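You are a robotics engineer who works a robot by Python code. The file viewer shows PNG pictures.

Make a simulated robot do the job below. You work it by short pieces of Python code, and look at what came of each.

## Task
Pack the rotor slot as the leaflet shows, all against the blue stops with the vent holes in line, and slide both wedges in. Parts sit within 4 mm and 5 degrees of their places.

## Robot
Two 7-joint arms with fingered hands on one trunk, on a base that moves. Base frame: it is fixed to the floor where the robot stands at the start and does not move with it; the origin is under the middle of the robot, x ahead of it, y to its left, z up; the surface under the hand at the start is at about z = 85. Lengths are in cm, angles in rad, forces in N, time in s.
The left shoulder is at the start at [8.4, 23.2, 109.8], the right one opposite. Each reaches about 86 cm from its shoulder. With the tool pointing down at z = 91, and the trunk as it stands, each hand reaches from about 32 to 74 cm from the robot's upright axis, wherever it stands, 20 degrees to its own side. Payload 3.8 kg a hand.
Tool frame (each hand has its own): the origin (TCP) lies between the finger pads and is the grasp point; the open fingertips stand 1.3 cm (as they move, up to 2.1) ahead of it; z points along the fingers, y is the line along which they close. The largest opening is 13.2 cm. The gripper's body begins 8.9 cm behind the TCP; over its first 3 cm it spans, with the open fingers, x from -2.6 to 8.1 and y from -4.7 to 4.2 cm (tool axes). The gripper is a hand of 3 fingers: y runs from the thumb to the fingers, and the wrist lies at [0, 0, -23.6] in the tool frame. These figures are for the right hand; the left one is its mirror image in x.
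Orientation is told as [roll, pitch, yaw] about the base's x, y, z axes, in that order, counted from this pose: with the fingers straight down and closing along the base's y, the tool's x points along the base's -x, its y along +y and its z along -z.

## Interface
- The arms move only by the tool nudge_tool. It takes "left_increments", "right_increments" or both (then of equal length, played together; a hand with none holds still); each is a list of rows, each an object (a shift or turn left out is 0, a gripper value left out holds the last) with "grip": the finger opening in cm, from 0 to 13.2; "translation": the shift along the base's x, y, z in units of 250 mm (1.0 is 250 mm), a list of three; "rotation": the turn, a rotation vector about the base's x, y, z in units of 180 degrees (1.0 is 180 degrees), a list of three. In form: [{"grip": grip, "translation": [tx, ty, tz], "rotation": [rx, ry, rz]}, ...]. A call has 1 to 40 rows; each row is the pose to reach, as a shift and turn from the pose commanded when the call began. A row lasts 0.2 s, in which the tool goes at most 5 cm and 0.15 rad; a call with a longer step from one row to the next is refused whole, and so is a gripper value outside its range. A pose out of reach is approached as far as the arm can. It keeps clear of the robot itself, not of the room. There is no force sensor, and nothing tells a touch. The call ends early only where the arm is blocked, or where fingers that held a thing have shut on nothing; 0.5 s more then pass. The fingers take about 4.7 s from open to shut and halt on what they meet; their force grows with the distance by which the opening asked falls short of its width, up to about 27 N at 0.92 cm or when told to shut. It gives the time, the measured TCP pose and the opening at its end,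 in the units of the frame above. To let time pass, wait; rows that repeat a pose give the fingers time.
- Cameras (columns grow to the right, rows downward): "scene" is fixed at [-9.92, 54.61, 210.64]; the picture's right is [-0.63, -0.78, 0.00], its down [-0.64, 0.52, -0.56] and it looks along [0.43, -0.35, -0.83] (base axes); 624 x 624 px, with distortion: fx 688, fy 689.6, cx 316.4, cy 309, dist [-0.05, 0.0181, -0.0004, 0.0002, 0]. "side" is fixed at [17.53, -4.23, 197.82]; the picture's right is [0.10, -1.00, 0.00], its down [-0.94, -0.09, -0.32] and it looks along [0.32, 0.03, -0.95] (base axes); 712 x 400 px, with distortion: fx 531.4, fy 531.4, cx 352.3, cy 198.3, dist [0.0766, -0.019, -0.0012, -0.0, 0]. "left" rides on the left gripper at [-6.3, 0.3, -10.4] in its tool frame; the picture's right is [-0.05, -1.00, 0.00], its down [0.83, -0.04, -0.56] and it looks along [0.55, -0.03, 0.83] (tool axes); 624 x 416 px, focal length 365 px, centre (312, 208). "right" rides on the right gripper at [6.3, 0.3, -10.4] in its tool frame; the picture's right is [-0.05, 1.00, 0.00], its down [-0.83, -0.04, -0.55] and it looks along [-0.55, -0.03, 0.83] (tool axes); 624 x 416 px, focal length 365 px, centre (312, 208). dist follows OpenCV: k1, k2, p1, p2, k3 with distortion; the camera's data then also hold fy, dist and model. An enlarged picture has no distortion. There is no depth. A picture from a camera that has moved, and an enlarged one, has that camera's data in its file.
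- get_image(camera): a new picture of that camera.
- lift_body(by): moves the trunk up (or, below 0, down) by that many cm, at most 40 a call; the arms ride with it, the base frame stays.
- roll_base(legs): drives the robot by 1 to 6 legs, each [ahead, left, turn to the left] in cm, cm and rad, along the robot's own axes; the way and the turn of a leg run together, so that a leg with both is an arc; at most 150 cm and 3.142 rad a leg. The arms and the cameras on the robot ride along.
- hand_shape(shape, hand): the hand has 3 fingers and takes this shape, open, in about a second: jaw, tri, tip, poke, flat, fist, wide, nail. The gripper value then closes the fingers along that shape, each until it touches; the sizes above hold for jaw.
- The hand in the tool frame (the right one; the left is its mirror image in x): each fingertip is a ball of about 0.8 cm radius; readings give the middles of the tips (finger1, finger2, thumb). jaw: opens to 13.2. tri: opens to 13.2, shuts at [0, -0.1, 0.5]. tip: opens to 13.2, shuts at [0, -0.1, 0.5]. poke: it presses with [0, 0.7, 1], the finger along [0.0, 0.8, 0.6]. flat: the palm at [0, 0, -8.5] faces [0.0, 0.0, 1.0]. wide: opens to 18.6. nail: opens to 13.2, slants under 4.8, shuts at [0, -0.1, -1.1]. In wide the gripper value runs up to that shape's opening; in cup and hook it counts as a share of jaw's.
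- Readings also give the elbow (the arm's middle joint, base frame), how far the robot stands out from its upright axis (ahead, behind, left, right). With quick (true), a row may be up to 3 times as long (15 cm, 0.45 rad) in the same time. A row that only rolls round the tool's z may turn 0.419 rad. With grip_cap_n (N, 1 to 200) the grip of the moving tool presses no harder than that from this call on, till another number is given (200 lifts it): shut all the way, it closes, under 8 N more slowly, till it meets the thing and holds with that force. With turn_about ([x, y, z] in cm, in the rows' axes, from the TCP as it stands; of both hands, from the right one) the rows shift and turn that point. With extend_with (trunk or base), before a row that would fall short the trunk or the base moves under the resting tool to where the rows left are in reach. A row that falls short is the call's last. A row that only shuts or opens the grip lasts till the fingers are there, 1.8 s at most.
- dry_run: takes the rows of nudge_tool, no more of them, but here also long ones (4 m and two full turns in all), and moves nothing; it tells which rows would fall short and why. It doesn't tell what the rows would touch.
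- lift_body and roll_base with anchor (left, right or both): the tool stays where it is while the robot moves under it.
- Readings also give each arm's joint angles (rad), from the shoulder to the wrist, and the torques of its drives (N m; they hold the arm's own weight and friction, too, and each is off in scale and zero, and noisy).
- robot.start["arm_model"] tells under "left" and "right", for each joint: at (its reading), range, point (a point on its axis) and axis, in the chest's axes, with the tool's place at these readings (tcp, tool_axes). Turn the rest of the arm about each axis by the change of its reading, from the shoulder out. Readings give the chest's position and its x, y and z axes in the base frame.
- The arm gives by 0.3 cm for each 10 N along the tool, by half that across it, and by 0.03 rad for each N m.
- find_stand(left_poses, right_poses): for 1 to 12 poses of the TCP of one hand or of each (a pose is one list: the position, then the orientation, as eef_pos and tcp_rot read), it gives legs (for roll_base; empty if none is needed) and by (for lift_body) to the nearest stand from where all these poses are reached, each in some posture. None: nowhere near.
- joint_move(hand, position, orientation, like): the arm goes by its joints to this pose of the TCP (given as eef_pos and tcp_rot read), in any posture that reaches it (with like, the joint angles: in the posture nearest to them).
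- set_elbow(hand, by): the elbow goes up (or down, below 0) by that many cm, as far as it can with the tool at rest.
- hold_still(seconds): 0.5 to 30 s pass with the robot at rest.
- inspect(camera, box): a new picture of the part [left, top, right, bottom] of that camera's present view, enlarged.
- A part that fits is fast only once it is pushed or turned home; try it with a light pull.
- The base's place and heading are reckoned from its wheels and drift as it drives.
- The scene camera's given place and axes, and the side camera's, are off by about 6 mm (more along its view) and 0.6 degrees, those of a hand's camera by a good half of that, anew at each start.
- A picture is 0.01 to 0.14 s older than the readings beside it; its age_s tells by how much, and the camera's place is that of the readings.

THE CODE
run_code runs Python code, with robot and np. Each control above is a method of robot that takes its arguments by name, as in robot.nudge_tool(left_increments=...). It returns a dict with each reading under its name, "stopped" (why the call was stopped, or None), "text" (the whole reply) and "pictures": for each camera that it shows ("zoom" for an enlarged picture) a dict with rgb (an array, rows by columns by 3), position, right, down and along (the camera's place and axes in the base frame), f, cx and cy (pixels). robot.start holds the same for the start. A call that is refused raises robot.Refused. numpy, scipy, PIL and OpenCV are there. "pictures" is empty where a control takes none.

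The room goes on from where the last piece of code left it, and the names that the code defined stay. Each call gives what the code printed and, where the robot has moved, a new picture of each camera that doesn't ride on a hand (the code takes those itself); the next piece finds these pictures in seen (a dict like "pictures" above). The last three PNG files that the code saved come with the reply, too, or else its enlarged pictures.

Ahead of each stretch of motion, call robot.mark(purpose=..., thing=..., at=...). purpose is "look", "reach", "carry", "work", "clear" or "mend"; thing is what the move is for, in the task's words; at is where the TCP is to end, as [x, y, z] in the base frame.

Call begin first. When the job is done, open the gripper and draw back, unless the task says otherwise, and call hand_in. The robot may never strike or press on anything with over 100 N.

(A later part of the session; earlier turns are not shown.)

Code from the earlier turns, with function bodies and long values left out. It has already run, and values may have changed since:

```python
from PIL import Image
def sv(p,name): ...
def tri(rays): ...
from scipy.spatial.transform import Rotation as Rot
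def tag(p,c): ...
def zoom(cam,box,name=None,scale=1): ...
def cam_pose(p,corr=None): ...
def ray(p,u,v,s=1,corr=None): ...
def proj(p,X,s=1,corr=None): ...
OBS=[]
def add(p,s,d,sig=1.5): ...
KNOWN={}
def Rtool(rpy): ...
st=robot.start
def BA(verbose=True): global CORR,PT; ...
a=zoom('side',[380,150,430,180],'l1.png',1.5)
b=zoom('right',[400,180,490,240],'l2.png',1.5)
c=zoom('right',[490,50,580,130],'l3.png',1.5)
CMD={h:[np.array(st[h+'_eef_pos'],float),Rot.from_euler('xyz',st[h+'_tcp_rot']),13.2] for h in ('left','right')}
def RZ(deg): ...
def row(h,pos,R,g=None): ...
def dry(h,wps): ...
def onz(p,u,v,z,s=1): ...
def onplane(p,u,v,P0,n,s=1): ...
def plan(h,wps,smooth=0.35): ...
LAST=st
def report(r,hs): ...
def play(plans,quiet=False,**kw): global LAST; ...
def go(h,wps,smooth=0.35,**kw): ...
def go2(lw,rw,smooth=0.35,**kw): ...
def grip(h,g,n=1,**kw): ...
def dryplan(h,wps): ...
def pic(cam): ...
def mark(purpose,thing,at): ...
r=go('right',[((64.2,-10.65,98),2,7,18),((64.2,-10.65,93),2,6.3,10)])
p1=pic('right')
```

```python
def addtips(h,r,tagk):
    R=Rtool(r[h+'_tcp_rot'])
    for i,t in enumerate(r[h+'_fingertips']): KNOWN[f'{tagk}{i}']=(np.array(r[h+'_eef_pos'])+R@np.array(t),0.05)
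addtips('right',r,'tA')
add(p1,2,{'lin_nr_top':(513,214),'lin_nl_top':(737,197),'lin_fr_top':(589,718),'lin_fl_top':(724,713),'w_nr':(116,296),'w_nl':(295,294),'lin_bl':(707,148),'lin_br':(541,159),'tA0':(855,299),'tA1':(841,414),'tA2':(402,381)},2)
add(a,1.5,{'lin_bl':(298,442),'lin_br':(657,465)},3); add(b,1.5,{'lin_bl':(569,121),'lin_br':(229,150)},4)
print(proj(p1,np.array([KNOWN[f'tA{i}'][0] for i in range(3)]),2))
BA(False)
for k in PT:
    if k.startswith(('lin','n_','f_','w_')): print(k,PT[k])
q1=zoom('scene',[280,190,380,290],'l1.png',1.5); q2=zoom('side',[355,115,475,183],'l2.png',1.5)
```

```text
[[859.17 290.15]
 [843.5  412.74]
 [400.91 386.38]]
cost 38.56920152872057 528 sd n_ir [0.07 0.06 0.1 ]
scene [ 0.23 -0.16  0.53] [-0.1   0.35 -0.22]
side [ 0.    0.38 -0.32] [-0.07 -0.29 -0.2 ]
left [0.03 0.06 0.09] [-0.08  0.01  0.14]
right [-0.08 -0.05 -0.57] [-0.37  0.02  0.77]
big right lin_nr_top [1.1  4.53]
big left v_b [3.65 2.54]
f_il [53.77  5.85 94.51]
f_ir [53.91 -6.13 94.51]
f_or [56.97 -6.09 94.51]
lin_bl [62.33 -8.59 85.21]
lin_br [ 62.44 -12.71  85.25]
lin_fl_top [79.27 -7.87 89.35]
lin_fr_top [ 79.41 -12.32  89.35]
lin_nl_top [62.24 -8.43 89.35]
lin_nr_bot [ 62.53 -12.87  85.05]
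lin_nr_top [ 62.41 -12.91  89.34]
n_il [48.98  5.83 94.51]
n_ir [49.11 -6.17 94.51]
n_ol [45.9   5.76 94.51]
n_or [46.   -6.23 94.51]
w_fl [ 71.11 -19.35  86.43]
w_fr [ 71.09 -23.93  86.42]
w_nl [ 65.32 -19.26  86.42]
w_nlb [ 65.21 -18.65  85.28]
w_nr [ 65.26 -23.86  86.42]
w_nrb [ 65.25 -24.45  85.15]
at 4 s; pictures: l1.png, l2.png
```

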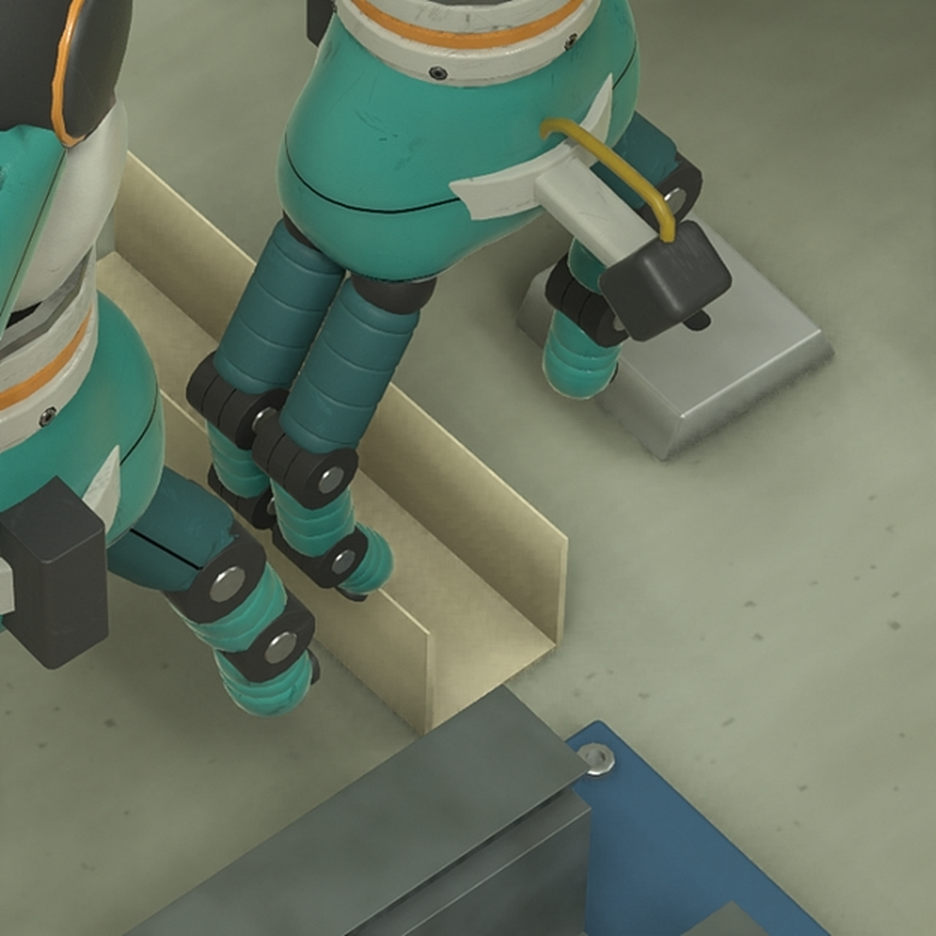

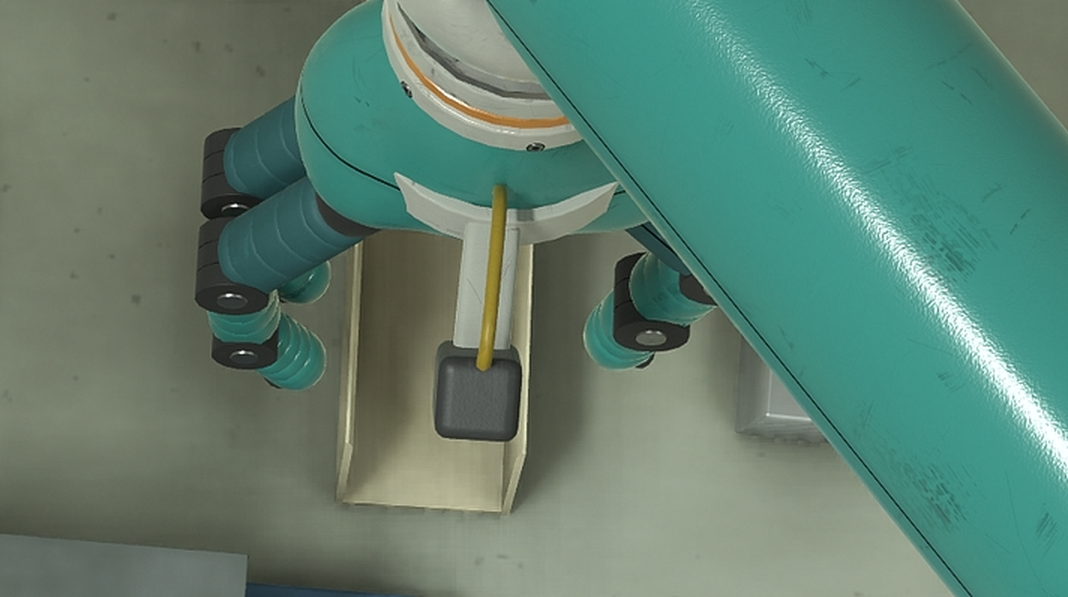

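```python
add(q1,1.5,{'tA2':(579,364),'tA0':(358,561)},3); add(q2,1.5,{'tA0':(298,360),'tA2':(612,340),'tA1':(303,275)},3)
BA(False); print(PT['n_ir'],PT['lin_bl'],PT['lin_br'])
r=go('right',[((64.05,-10.52,87.7),1.9,5.6,7)])
r=grip('right',3.2,2,grip_cap_n=15)
p2=pic('right'); Image.fromarray(p2['rgb']).resize((1248,832),Image.LANCZOS).save('l1.png'); r2=r
dryplan('right',[((64.05,-10.52,99.5),None,None,12),((51.5,-9.6,99.5),90.65,None,14),((51.5,-9.6,98),None,None,6)])
```

```text
cost 43.04456126909286 538 sd n_ir [0.07 0.06 0.09]
scene [ 0.29 -0.14  0.54] [-0.1   0.31 -0.24]
side [ 0.03  0.39 -0.3 ] [-0.05 -0.3  -0.23]
left [0.02 0.01 0.11] [-0.07  0.02  0.1 ]
right [-0.06 -0.05 -0.5 ] [-0.39  0.01  0.73]
big right lin_nr_top [1.1  4.56]
big left v_b [3.64 2.53]
big side tA2 [ 7.03 -2.58]
[49.15 -6.17 94.45] [62.38 -8.59 85.14] [ 62.5  -12.7   85.18]
right t 5.1 pos [64.11, -10.45, 87.79] err [0.06 0.07 0.09] rot [-0.11 -0.06  2.06] rerr [-0.11 -0.06  0.16] w 5.62 tips [[1.12, 3.57, 0.55], [-1.23, 3.6, 0.51], [-0.02, -3.69, 0.41]] 
   q [2.077, 0.707, -1.508, 1.019, 1.778, -1.499, -0.857] tq [18.65, 5.43, 5.11, -1.29, 0.0, -0.03, -0.01]
right t 6.1 pos [64.12, -10.48, 87.81] err [0.07 0.04 0.11] rot [-0.11 -0.06  2.06] rerr [-0.11 -0.06  0.16] w 4.14 tips [[1.23, 2.94, 0.45], [-1.22, 2.92, 0.52], [-0.04, -2.83, 0.43]] 
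   q [2.077, 0.707, -1.508, 1.019, 1.778, -1.499, -0.857] tq [18.42, 4.69, 5.17, -1.29, 0.05, -0.07, -0.01]
19 every row is in reach
at 6 s; pictures: scene, side, l1.png
```

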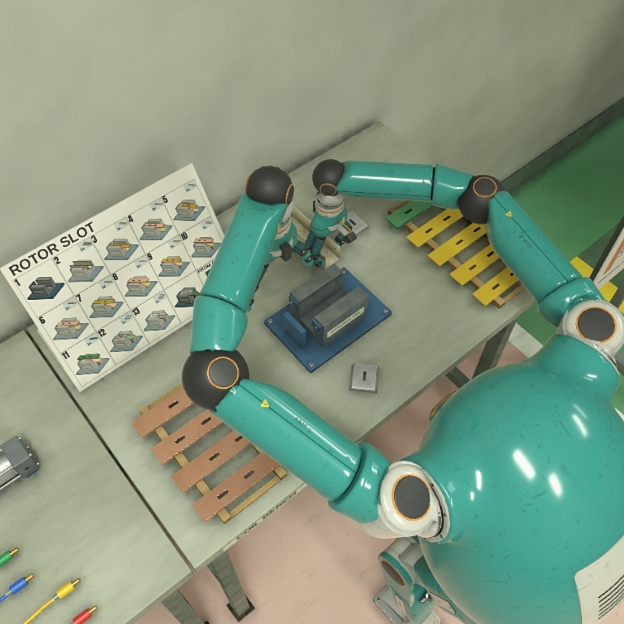

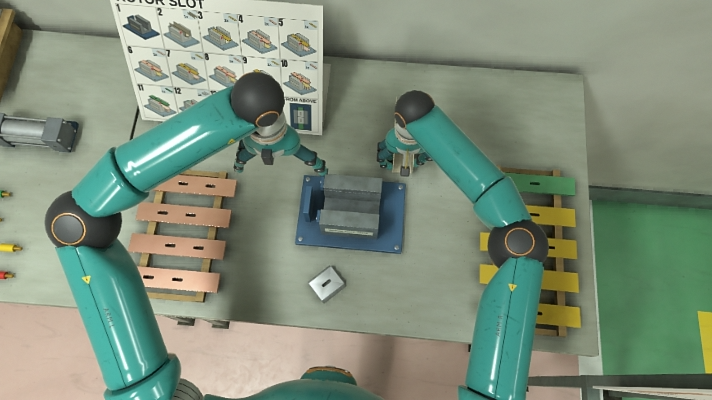

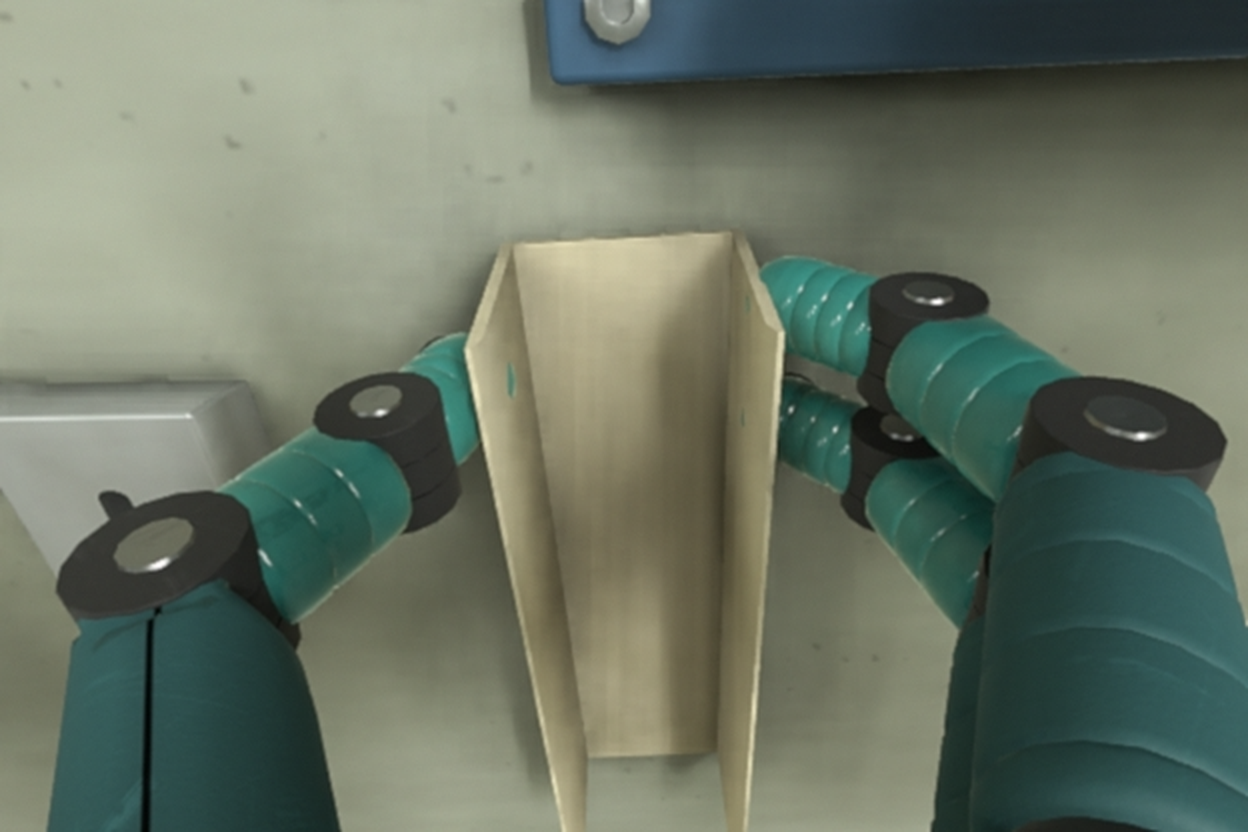

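```python
mark('carry','slot liner',(51.55,-9.6,91))
r=go('right',[((64.05,-10.52,98.5),None,None,12),((62,-10.4,99.8),15,None,12),((51.55,-9.6,99.8),90.6,None,14),((51.55,-9.6,98.1),None,None,6)])
def show(p,name,s=2): Image.fromarray(np.asarray(p['rgb'])).resize((int(p['rgb'].shape[1]*s),int(p['rgb'].shape[0]*s)),Image.LANCZOS).save(name)
p3=pic('right'); show(p3,'l1.png'); r3=r
p4=zoom('left',[300,0,624,216],'l2.png',2)
p5=zoom('side',[282,160,422,262],'l3.png',1.5)
```

```text
right t 8.1 pos [60.5, -10.14, 99.83] err [ 8.95 -0.54  1.73] rot [-0.17 -0.11 26.41] rerr [  0.01  -0.22 -64.19] w 2.94 tips [[1.2, 2.19, 0.49], [-1.19, 2.15, 0.52], [-0.05, -2.31, 0.47]] 
   q [2.253, 0.806, -1.426, 1.141, 1.848, -1.696, -1.194] tq [16.83, 4.2, 5.46, -1.62, -0.03, -0.18, -0.03]
STOPPED stopped in row 9 (right hand): the held thing left the tool; the commanded pose is now the measured one time_s: 8.1
left_eef_pos: [51.72, 12.43, 109.51]
left_tcp_rot: [0.0, -0.002, 0.0]
left_gripper_width: 13.19
left_shape: jaw
left_fingertips: [[-1.16, 7.43, 0.52], [1.21, 7.42, 0.52], [-0.01, -7.52, 0.39]]
left_joint angles: [2.452, 1.018, -1.428, 1.447, -1.107, 1.803, -0.559]
left_joint torques: [10.96, 3.2, 4.5, -3.3, 0.04, -0.02, 0.03]
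left_elbow: [34.54, 35.34, 124.99]
right_eef_pos: [60.5, -10.14, 99.83]
right_tcp_rot: [-0.003, -0.002, 0.461]
right_gripper_width: 2.94
right_shape: jaw
right_fingertips: [[1.2, 2.19, 0.49], [-1.19, 2.15, 0.52], [-0.05, -2.31, 0.47]]
right_joint angles: [2.253, 0.806, -1.426, 1.141, 1.848, -1.696, -1.194]
right_joint torques: [16.83, 4.2, 5.46, -1.62, -0.03, -0.18, -0.03]
right_elbow: [38.64, -30.04, 119.18]
right joints allow a turn about the tool's z of: [4.363, -1.745]
trunk travel left (down, up): [-38.0, 10.2]
robot x, y, heading: [-0.04, 0.17, 0.0]
stands out: [65.7, 28.0, 42.1, 37.3]
chest position: [4.05, 0.02, 108.03]
chest axes: [[0.8968, 0.0001, -0.4424], [0.0, 1.0, 0.0001], [0.4424, -0.0001, 0.8968]]
stopped in row 9 (right hand): the held thing left the tool; the commanded pose is now the measured one
Traceback (most recent call last):
  File "code16", line 3, in <module>
    r=go('right',[((64.05,-10.52,98.5),None,None,12),((62,-10.4,99.8),15,None,12),((51.55,-9.6,99.8),90.6,None,14),((51.55,-9.6,98.1),None,None,6)])
  File "code12", line 48, in go
    def go(h,wps,smooth=0.35,**kw): return play({h:plan(h,wps,smooth)},**kw)
                                           ~~~~^^^^^^^^^^^^^^^^^^^^^^^^^^^^^
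  File "code12", line 46, in play
    if r['stopped']: raise RuntimeError('stopped')
                     ^^^^^^^^^^^^^^^^^^^^^^^^^^^^^
RuntimeError: stopped
at 8 s; pictures: scene, side
```

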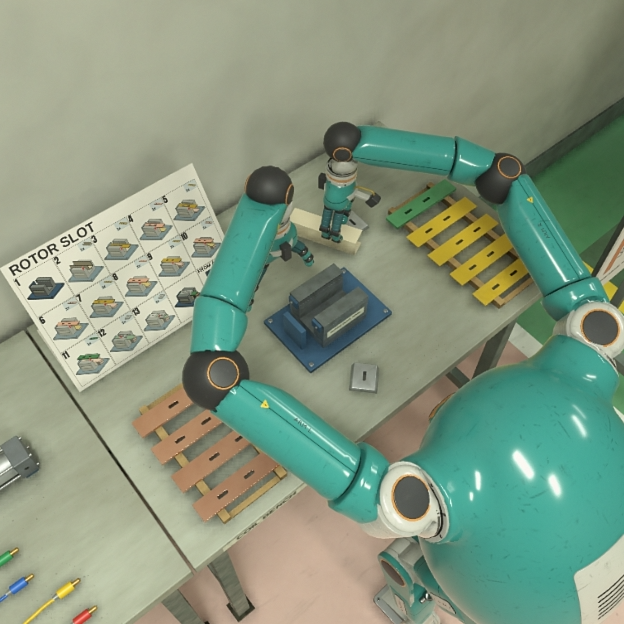

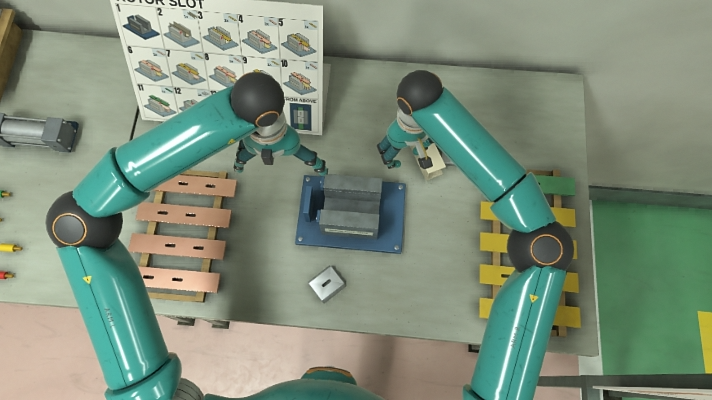

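```python
def show(p,name,s=2): Image.fromarray(np.asarray(p['rgb'])).resize((int(p['rgb'].shape[1]*s),int(p['rgb'].shape[0]*s)),Image.LANCZOS).save(name)
def resync(h,g=None):
    CMD[h]=[np.array(LAST[h+'_eef_pos'],float),Rot.from_euler('xyz',LAST[h+'_tcp_rot']),CMD[h][2] if g is None else g]
resync('right')
p3=pic('right'); show(p3,'l1.png')
p4=zoom('scene',[280,180,380,280],'l2.png',1.5)
p5=zoom('side',[355,115,495,193],'l3.png',1.5)
```

```text
at 8 s; pictures: l1.png, l2.png, l3.png
```

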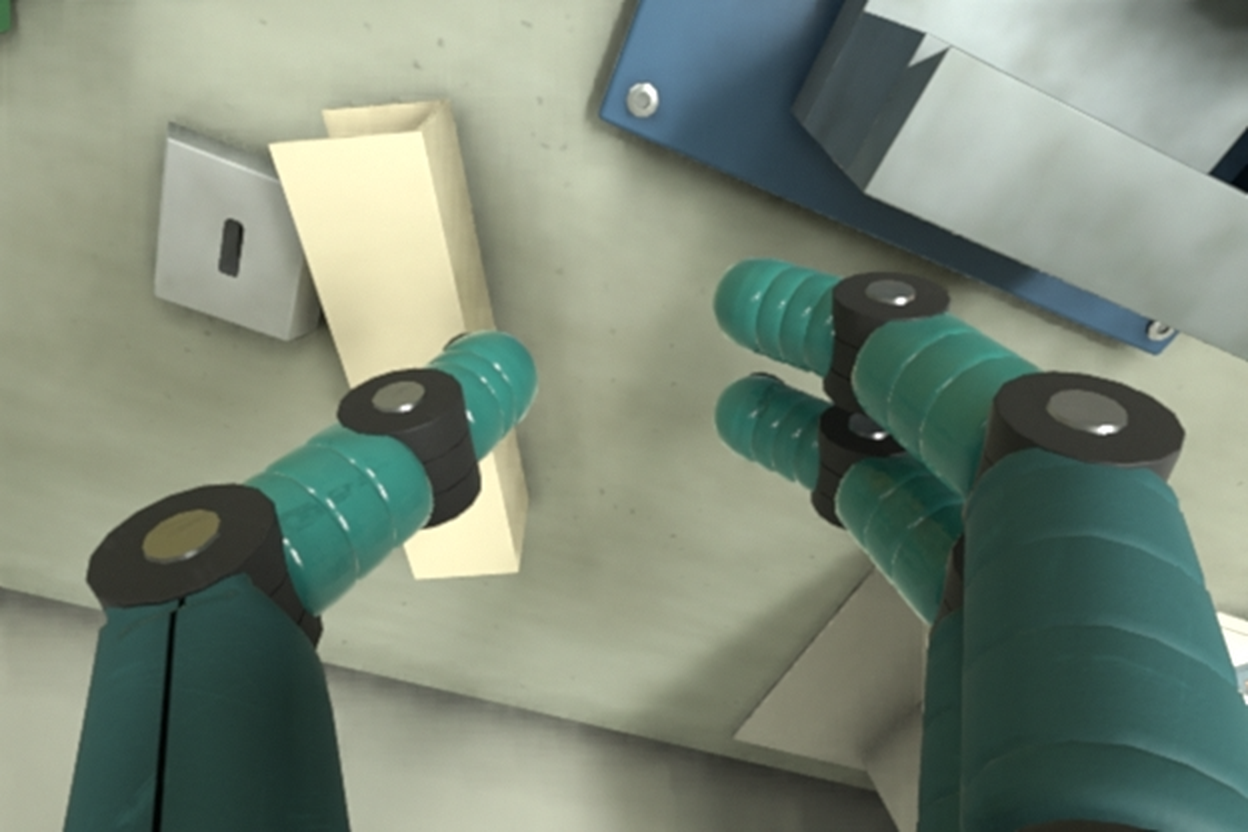

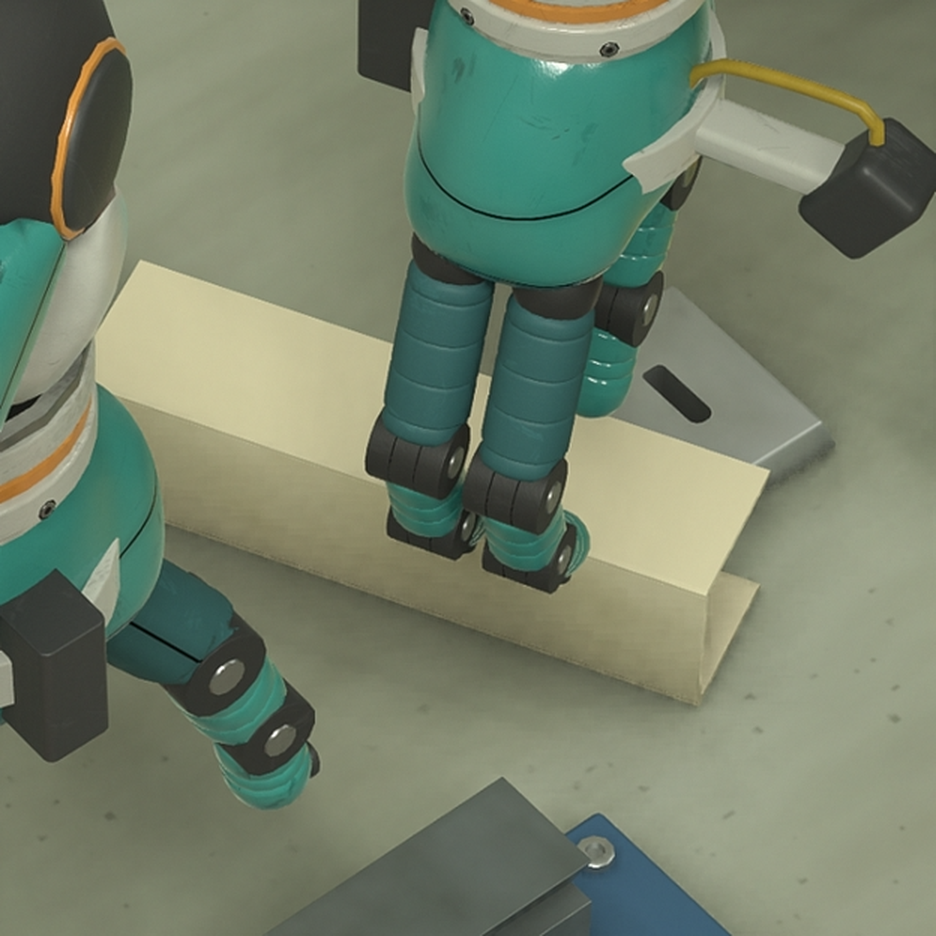

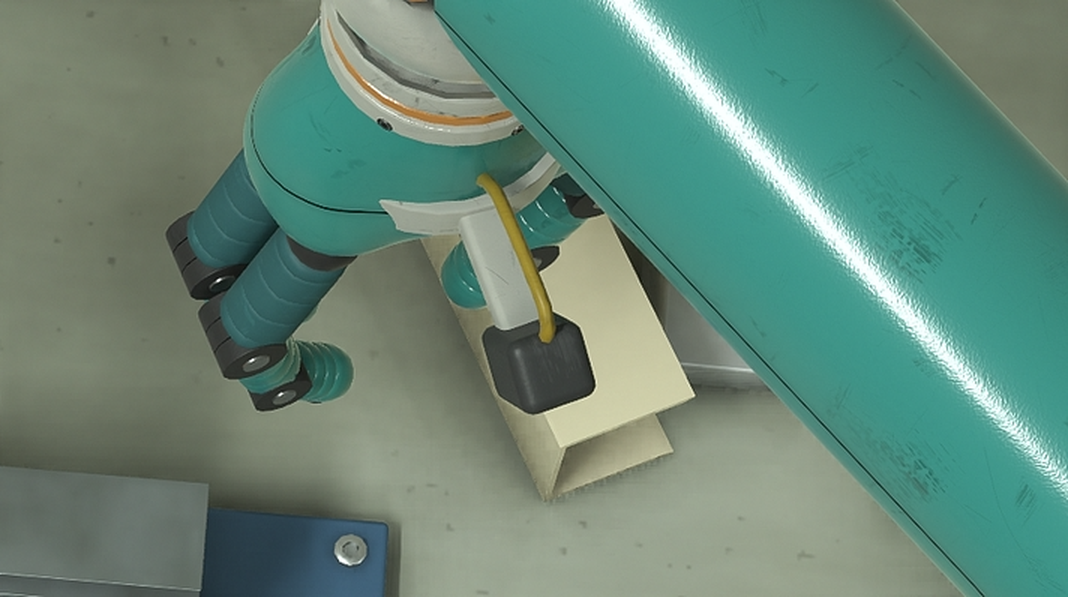

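```python
addtips('right',LAST,'tB')
add(p3,2,{'s_fr':(642,100),'s_fl':(1160,327),'f_or':(866,191),'f_ir':(949,46),'led_r':(925,34),'fl_fr':(865,11),'w_nr':(168,139),'w_fr':(155,296),'w_fl':(288,340),
 'k_tl':(421,132),'k_tr':(269,144),'k_br':(322,111),'k_ftr':(415,578),'k_ftl':(518,572),'k_bl':(448,99)},2)
add(p3,2,{'tB0':(758,302),'tB1':(755,415),'tB2':(495,374)},3)
add(p4,1.5,{'k_tl':(707,594),'k_tr':(770,470),'k_br':(760,585),'k_bl':(699,708),'k_ftr':(141,260)},2)
add(p5,1.5,{'k_tl':(561,447),'k_tr':(694,396),'k_br':(673,450),'k_bl':(550,501)},2)
BA(False)
for k in PT:
    if k.startswith(('k_','n_ir','f_ir','w_')): print(k,PT[k])
print('plate corner',onz(p3,600,117,86.1,2),onz(p3,1158,353,86.1,2))
def totool(h,r,X): return (np.asarray(X)-np.array(r[h+'_eef_pos']))@Rtool(r[h+'_tcp_rot'])
def ontool(p,h,r,u,v,ax,val,s=2):
    R=Rtool(r[h+'_tcp_rot']); n=R[:,ax]
    return totool(h,r,onplane(p,u,v,np.array(r[h+'_eef_pos'])+n*val,n,s))
print('f1 dist hub',totool('right',LAST,tri([ray(p3,890,292,2),ray(p5,286,396,1.5)])[0]),'mid hub',totool('right',LAST,tri([ray(p3,1086,411,2),ray(p5,258,363,1.5)])[0]))
print('thumb hubs',ontool(p3,'right',LAST,398,397,0,1.05),ontool(p3,'right',LAST,181,535,0,1.2))
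print('at 4.14: f1',ontool(p2,'right',r2,928,292,0,2.25),ontool(p2,'right',r2,1126,416,0,2.4),'thumb',ontool(p2,'right',r2,376,401,0,1.05),ontool(p2,'right',r2,154,545,0,1.2))
```

```text
code10:84: RuntimeWarning: invalid value encountered in sqrt
  cov=np.linalg.inv(s.jac.T@s.jac); sd=np.sqrt(np.diag(cov))
cost 51.523934674511835 601 sd n_ir [0.05 0.04 0.08]
scene [ 0.47 -0.11  0.61] [-0.08  0.24 -0.27]
side [ 0.06  0.46 -0.24] [-0.01 -0.33 -0.28]
left [0.02 0.06 0.12] [-0.04  0.04  0.09]
right [-0.06 -0.05 -0.47] [-0.42  0.05  0.69]
big right lin_nr_top [0.97 4.68]
big left v_b [3.68 2.28]
big side tA2 [ 7.44 -2.94]
f_ir [53.92 -6.11 94.51]
k_bl [ 61.21 -16.28  84.87]
k_br [ 63.03 -19.84  85.22]
k_ftl [ 2689.44   552.61 -2428.68]
k_ftr [ 78.1  -12.05  89.67]
k_tl [ 61.04 -16.05  89.64]
k_tr [ 62.91 -19.75  89.8 ]
n_ir [49.13 -6.16 94.5 ]
w_fl [ 71.18 -19.29  86.41]
w_fr [ 71.17 -23.88  86.4 ]
w_nl [ 65.38 -19.22  86.4 ]
w_nlb [ 65.27 -18.6   85.26]
w_nr [ 65.33 -23.81  86.4 ]
w_nrb [ 65.32 -24.4   85.13]
plate corner [ 59.51 -11.47  86.1 ] [59.21 11.49 86.1 ]
f1 dist hub [ 1.99  3.68 -1.23] mid hub [ 2.05  4.69 -4.46]
thumb hubs [ 1.05 -3.45 -1.71] [ 1.2  -5.14 -4.63]
at 4.14: f1 [ 2.25  4.24 -1.68] [ 2.4   4.94 -4.97] thumb [ 1.05 -3.58 -1.68] [ 1.2  -5.22 -4.7 ]
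at 8 s; pictures: none, as the robot has not moved
```

```python
OBS[:]=[o for o in OBS if o[2]!='k_ftl']; PT.pop('k_ftl')
ang=np.radians(26.9); ax=np.array([np.cos(ang),np.sin(ang),0]); rt=np.array([np.sin(ang),-np.cos(ang),0]); up=np.array([0,0,1.])
piv=np.array([61.08,-16.08,85.12])+8.5*ax
def tcp_for(s,hh): return piv+(s-4.65)*rt+(hh+0.42)*up
w=[(tcp_for(5.7,8.0),26.9,7.5,14),(tcp_for(5.7,3.85),None,None,7),(tcp_for(4.9,3.85),None,None,3)]
for th in range(6,44,6):
    A=np.radians(46.7+th); w.append((tcp_for(6.12*np.cos(A)+0.68,6.12*np.sin(A)-0.45),None,None,3))
print([x[0] for x in w]); dryplan('right',w)
mark('mend','slot liner',w[-1][0])
r=go('right',w,grip_cap_n=200)
p3=pic('right'); show(p3,'l1.png')
p4=zoom('scene',[280,190,380,290],'l2.png',1.5)
p5=zoom('side',[345,115,485,193],'l3.png',1.5)
```

```text
[array([ 69.14, -13.17,  93.54]), array([ 69.14, -13.17,  89.39]), array([ 68.77, -12.46,  89.39]), array([ 68.54, -12.  ,  89.96]), array([ 68.3 , -11.53,  90.32]), array([ 68.05, -11.03,  90.62]), array([ 67.78, -10.5 ,  90.87]), array([67.5 , -9.95, 91.05]), array([67.22, -9.39, 91.16]), array([66.93, -8.82, 91.21])]
22 every row is in reach
right t 13.1 pos [66.89, -8.97, 91.21] err [-0.04 -0.15  0.  ] rot [ 0.11  0.17 26.76] rerr [ 0.02  0.21 -0.14] w 7.43 tips [[1.23, 4.53, 0.53], [-1.2, 4.44, 0.45], [-0.04, -4.64, 0.43]] 
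   q [2.138, 0.55, -1.468, 0.682, 1.773, -1.602, -1.445] tq [18.97, 5.5, 3.69, -0.98, 0.0, 0.01, 0.01]
at 13 s; pictures: scene, side, l1.png, l2.png, l3.png
```

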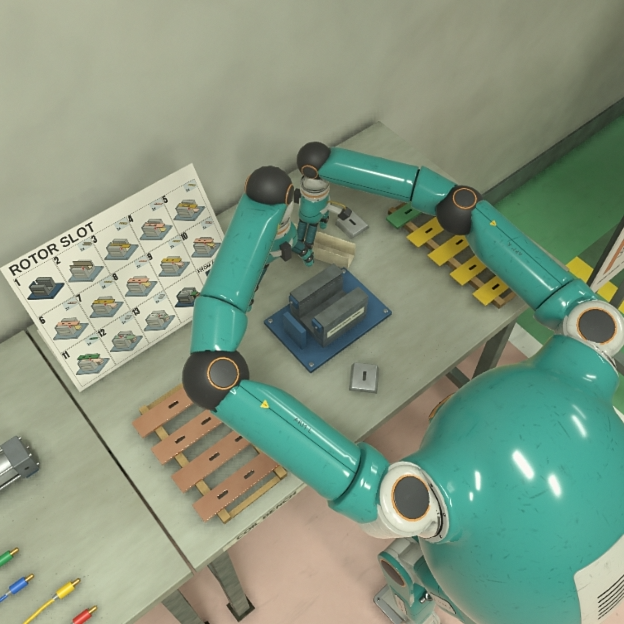

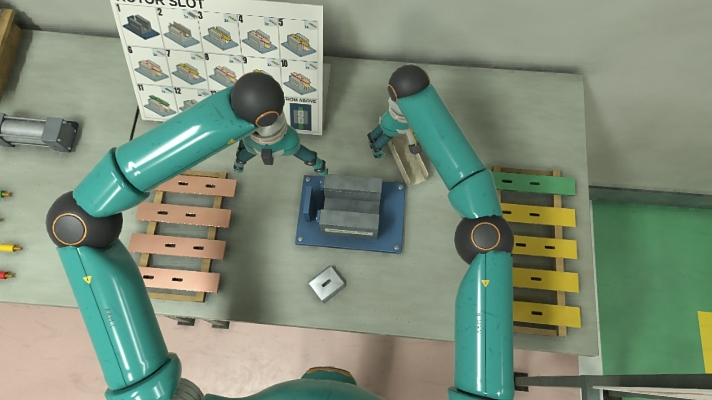

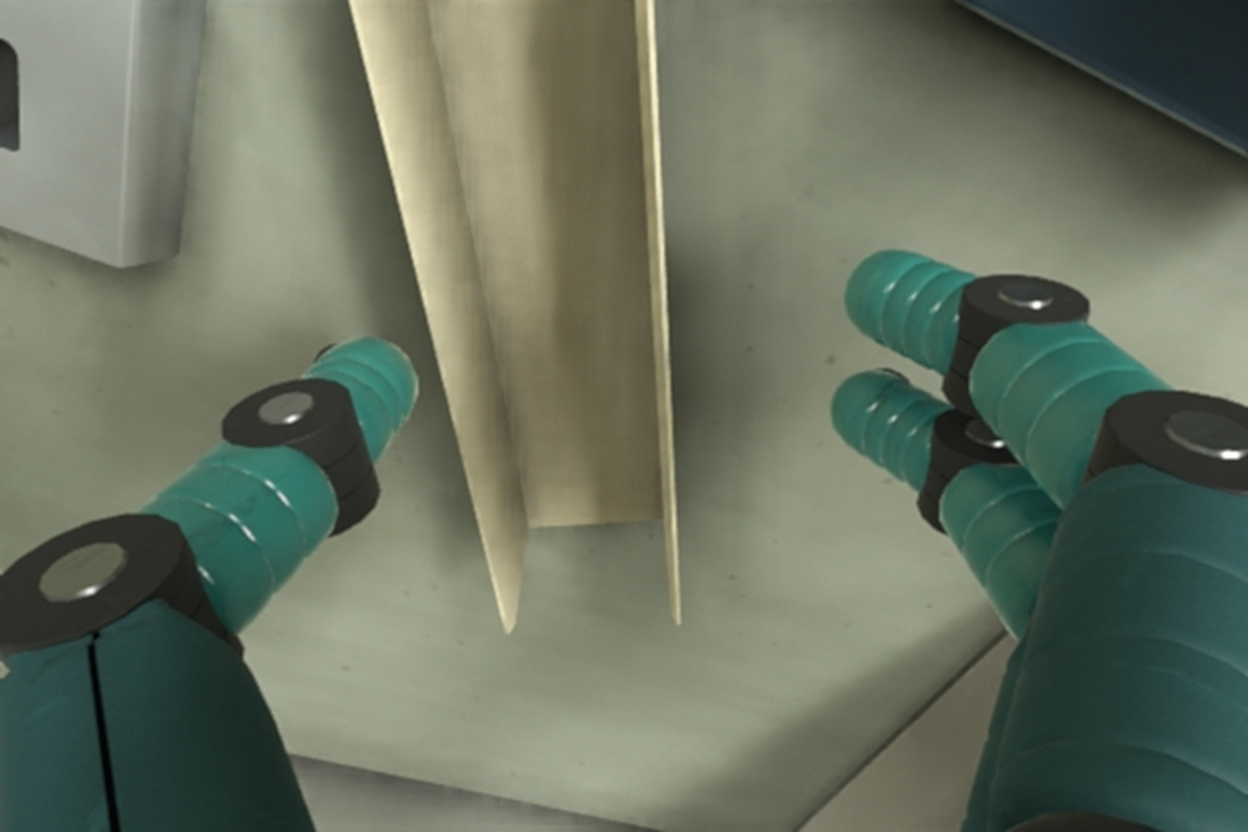

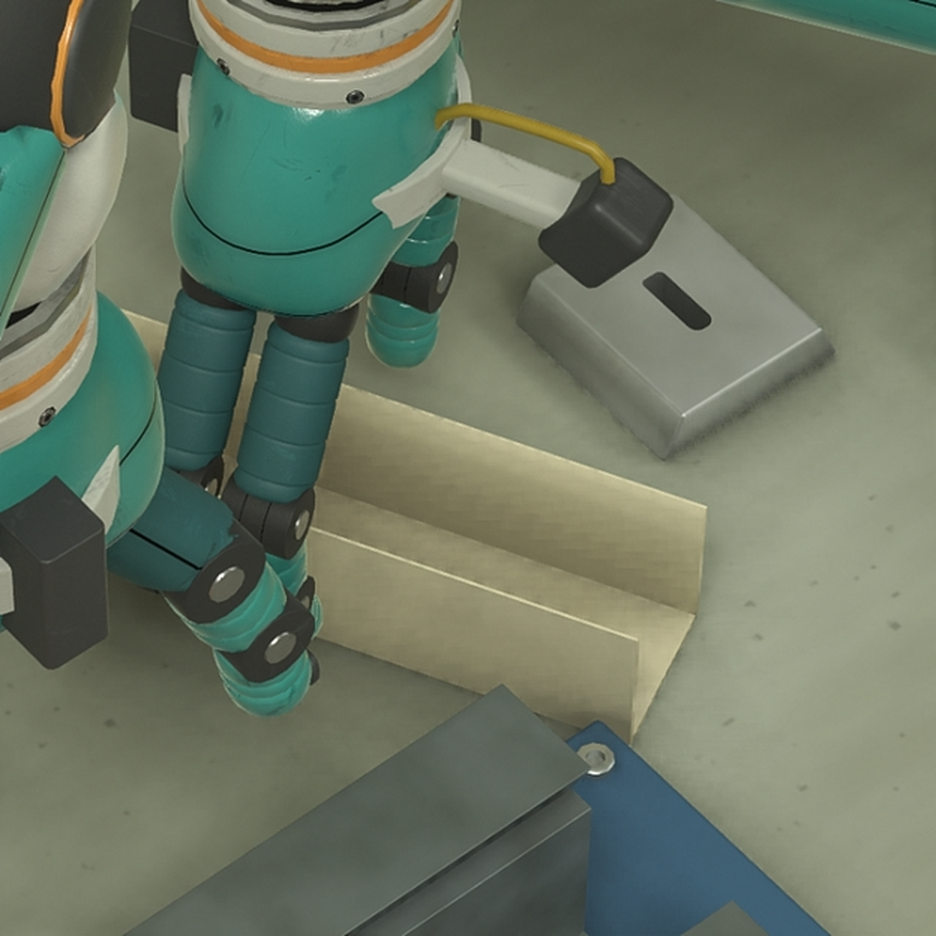

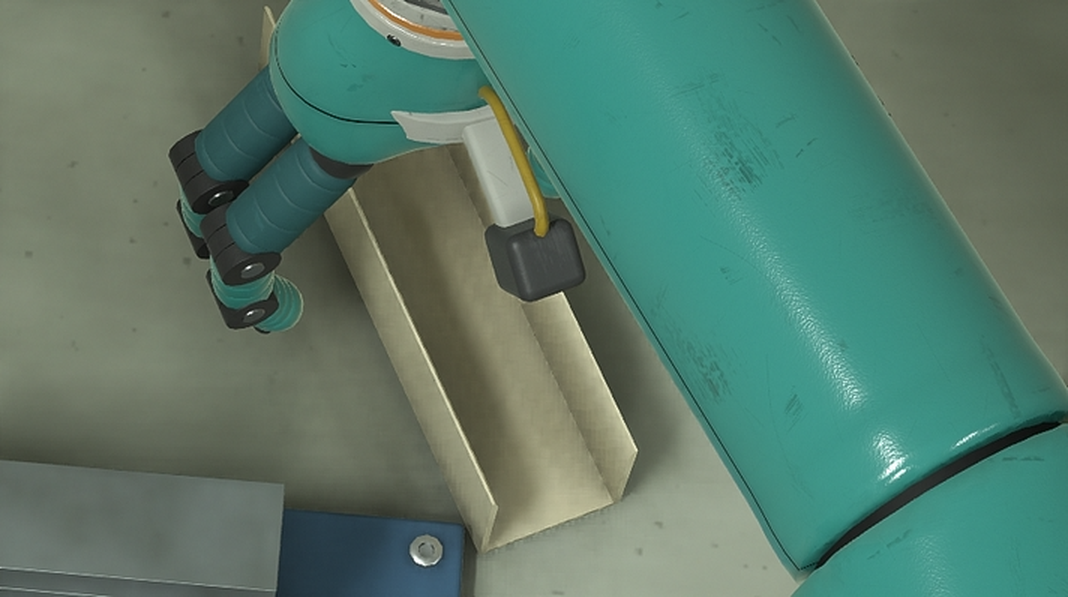

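```python
nl=tri([ray(p4,638,640,1.5),ray(p5,495,507,1.5)])[0]; nr=tri([ray(p4,707,507,1.5),ray(p5,637,450,1.5)])[0]
fl=tri([ray(p3,679,624,2),ray(p5,266,6,1.5)])[0]; fr=onz(p3,508,634,fl[2],2)
print(nl,nr,fl,fr)
n_=(nl+nr)/2; f_=(fl+fr)/2; d=(f_-n_); d[2]=0; d/=np.linalg.norm(d); yaw=np.degrees(np.arctan2(d[1],d[0])); g=n_+4.3*d; print(yaw,g)
mark('mend','slot liner',(g[0],g[1],87.6))
r=go('right',[((g[0],g[1],90.5),yaw,6.6,8),((g[0],g[1],87.6),None,5.4,6)])
r=grip('right',0,2)
pa=pic('right'); ra=r; show(pa,'l1.png')
mark('carry','slot liner',(51.55,-9.3,91))
r=go('right',[((g[0],g[1],89.1),None,None,3)])
pb=pic('right'); rb=r; show(pb,'l2.png')
p4=zoom('scene',[280,190,380,290],'l3.png',1.5)
```

```text
[ 58.99 -12.17  89.3 ] [ 61.07 -16.1   89.35] [74.2  -4.31 89.2 ] [76.26 -8.25 89.2 ]
27.31584646317657 [ 63.85 -12.16  89.32]
right t 14.9 pos [63.87, -12.34, 87.67] err [ 0.02 -0.18  0.07] rot [-0.06  0.   27.22] rerr [-0.05 -0.03 -0.1 ] w 5.4 tips [[1.16, 3.47, 0.5], [-1.26, 3.51, 0.48], [0.1, -3.69, 0.42]] 
   q [2.049, 0.759, -1.454, 1.068, 1.737, -1.52, -1.297] tq [17.91, 4.26, 5.19, -1.11, -0.01, -0.03, -0.07]
right t 16.3 pos [63.87, -12.33, 87.66] err [ 0.02 -0.17  0.06] rot [-0.06  0.   27.22] rerr [-0.05 -0.03 -0.1 ] w 4.04 tips [[1.22, 2.8, 0.47], [-1.22, 2.76, 0.51], [-0.02, -2.8, 0.38]] 
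   q [2.049, 0.759, -1.454, 1.068, 1.737, -1.52, -1.297] tq [18.17, 5.01, 5.35, -1.1, 0.02, -0.09, -0.07]
right t 17.5 pos [63.83, -12.16, 88.86] err [-0.02 -0.   -0.24] rot [-0.06  0.   27.22] rerr [-0.05 -0.03 -0.1 ] w 4.02 tips [[1.22, 2.8, 0.47], [-1.22, 2.76, 0.51], [-0.02, -2.8, 0.38]] 
   q [2.082, 0.763, -1.473, 1.061, 1.765, -1.532, -1.304] tq [19.0, 5.18, 5.4, -1.51, 0.05, -0.12, -0.07]
at 18 s; pictures: scene, side, l1.png, l2.png, l3.png
```

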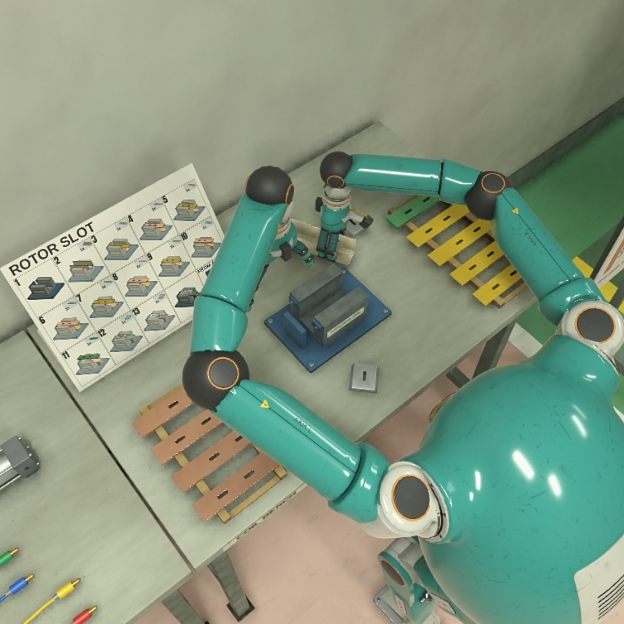

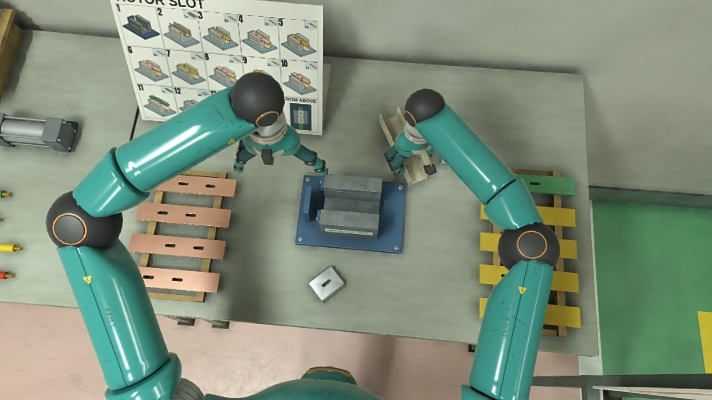

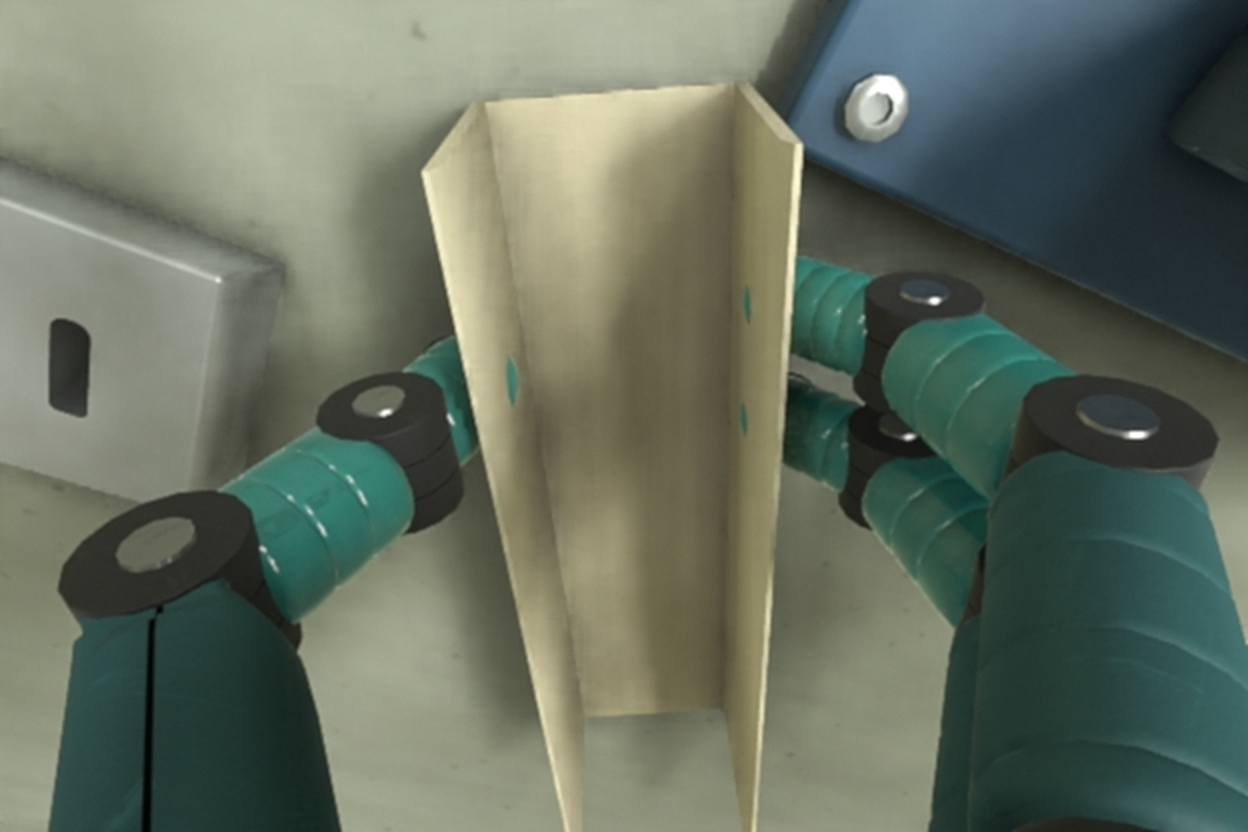

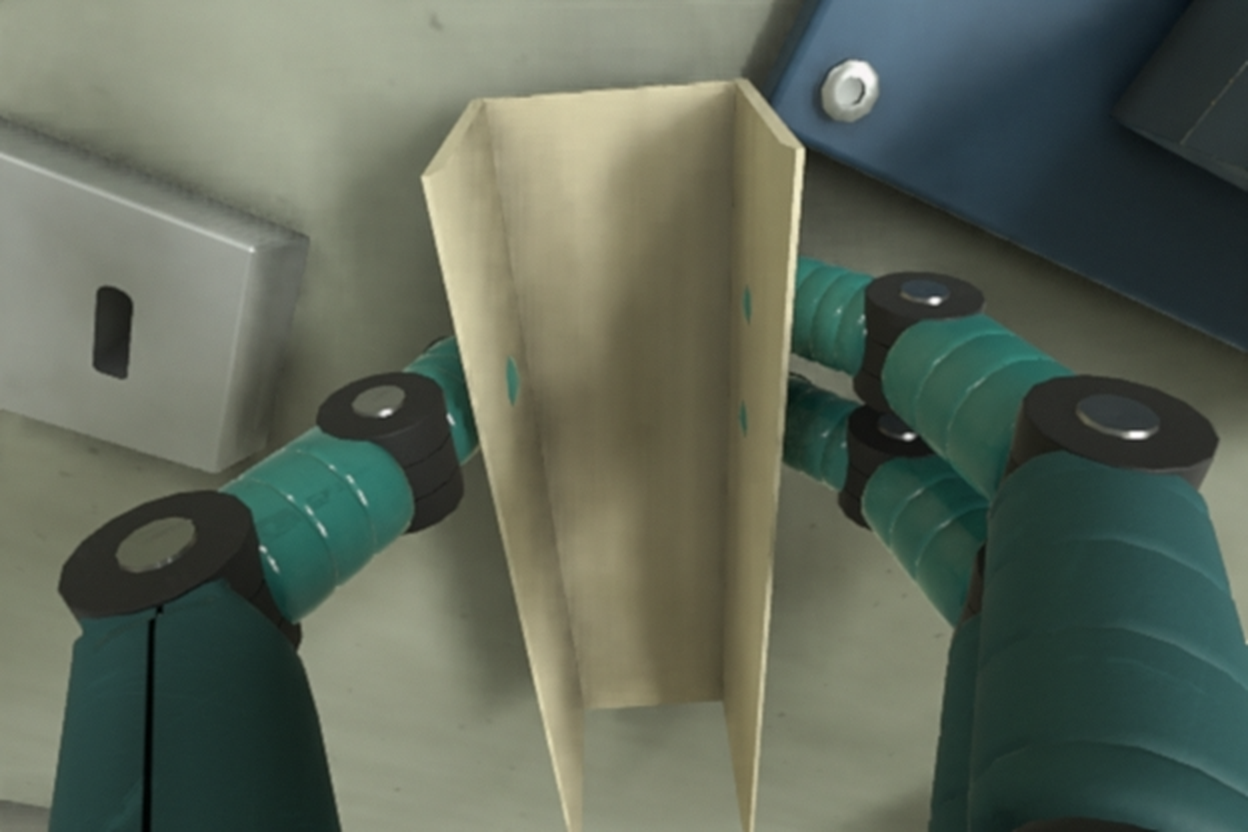

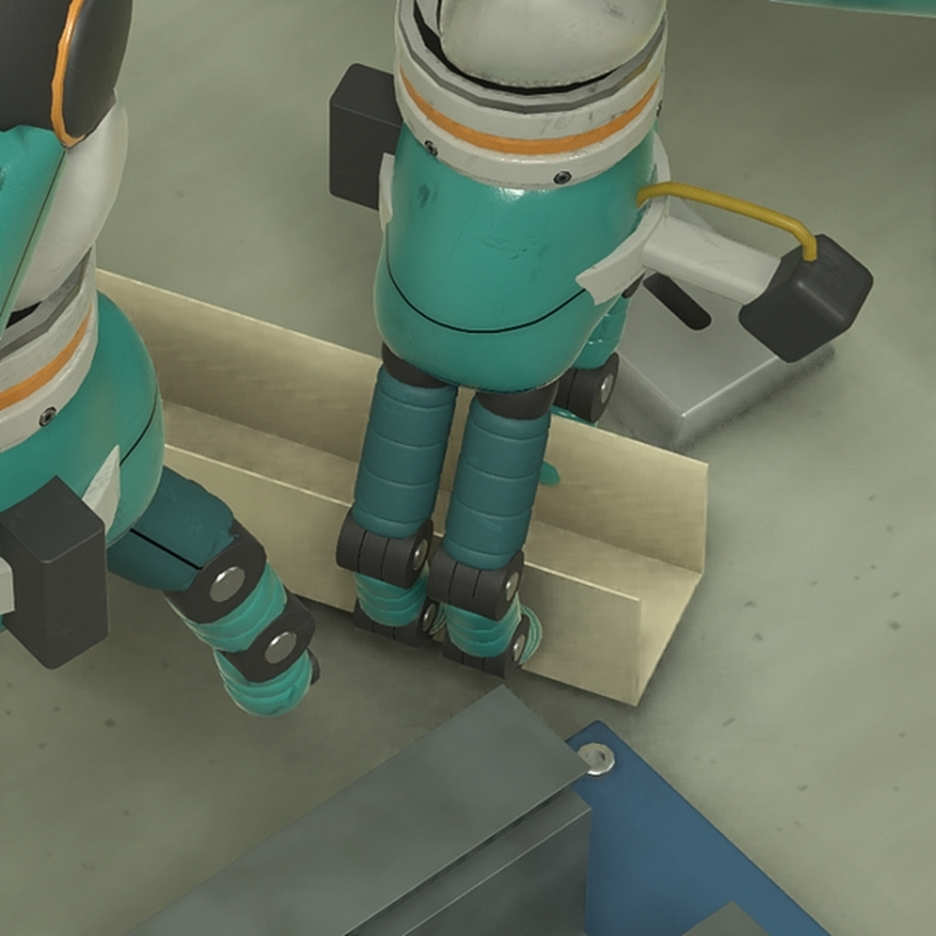

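```python
pc=pic('right')
r=robot.hold_still(seconds=1); LAST=r; print(r['time_s'],r['right_joint torques'],r['right_fingertips'])
pd=pic('right')
def edge_v(p,u0,u1,v0,v1):
    im=np.asarray(p['rgb']).astype(float); f=(im[...,0]-im[...,1])[v0:v1,u0:u1].mean(1); g=np.abs(np.diff(f)); i=g.argmax(); w=g[i-2:i+3]**2
    return v0+1+(np.arange(i-2,i+3)*w).sum()/w.sum()
for p in (pa,pb,pc,pd): print(edge_v(p,315,335,335,370))
show(pd,'l1.png')
```

```text
18.5 [18.35, 4.8, 5.28, -1.1, 0.02, -0.05, -0.06] [[1.22, 2.8, 0.47], [-1.22, 2.76, 0.51], [-0.02, -2.8, 0.38]]
356.7357133846348
352.8736194383086
352.89938182296464
352.93379107405593
at 19 s; pictures: scene, side, l1.png
```

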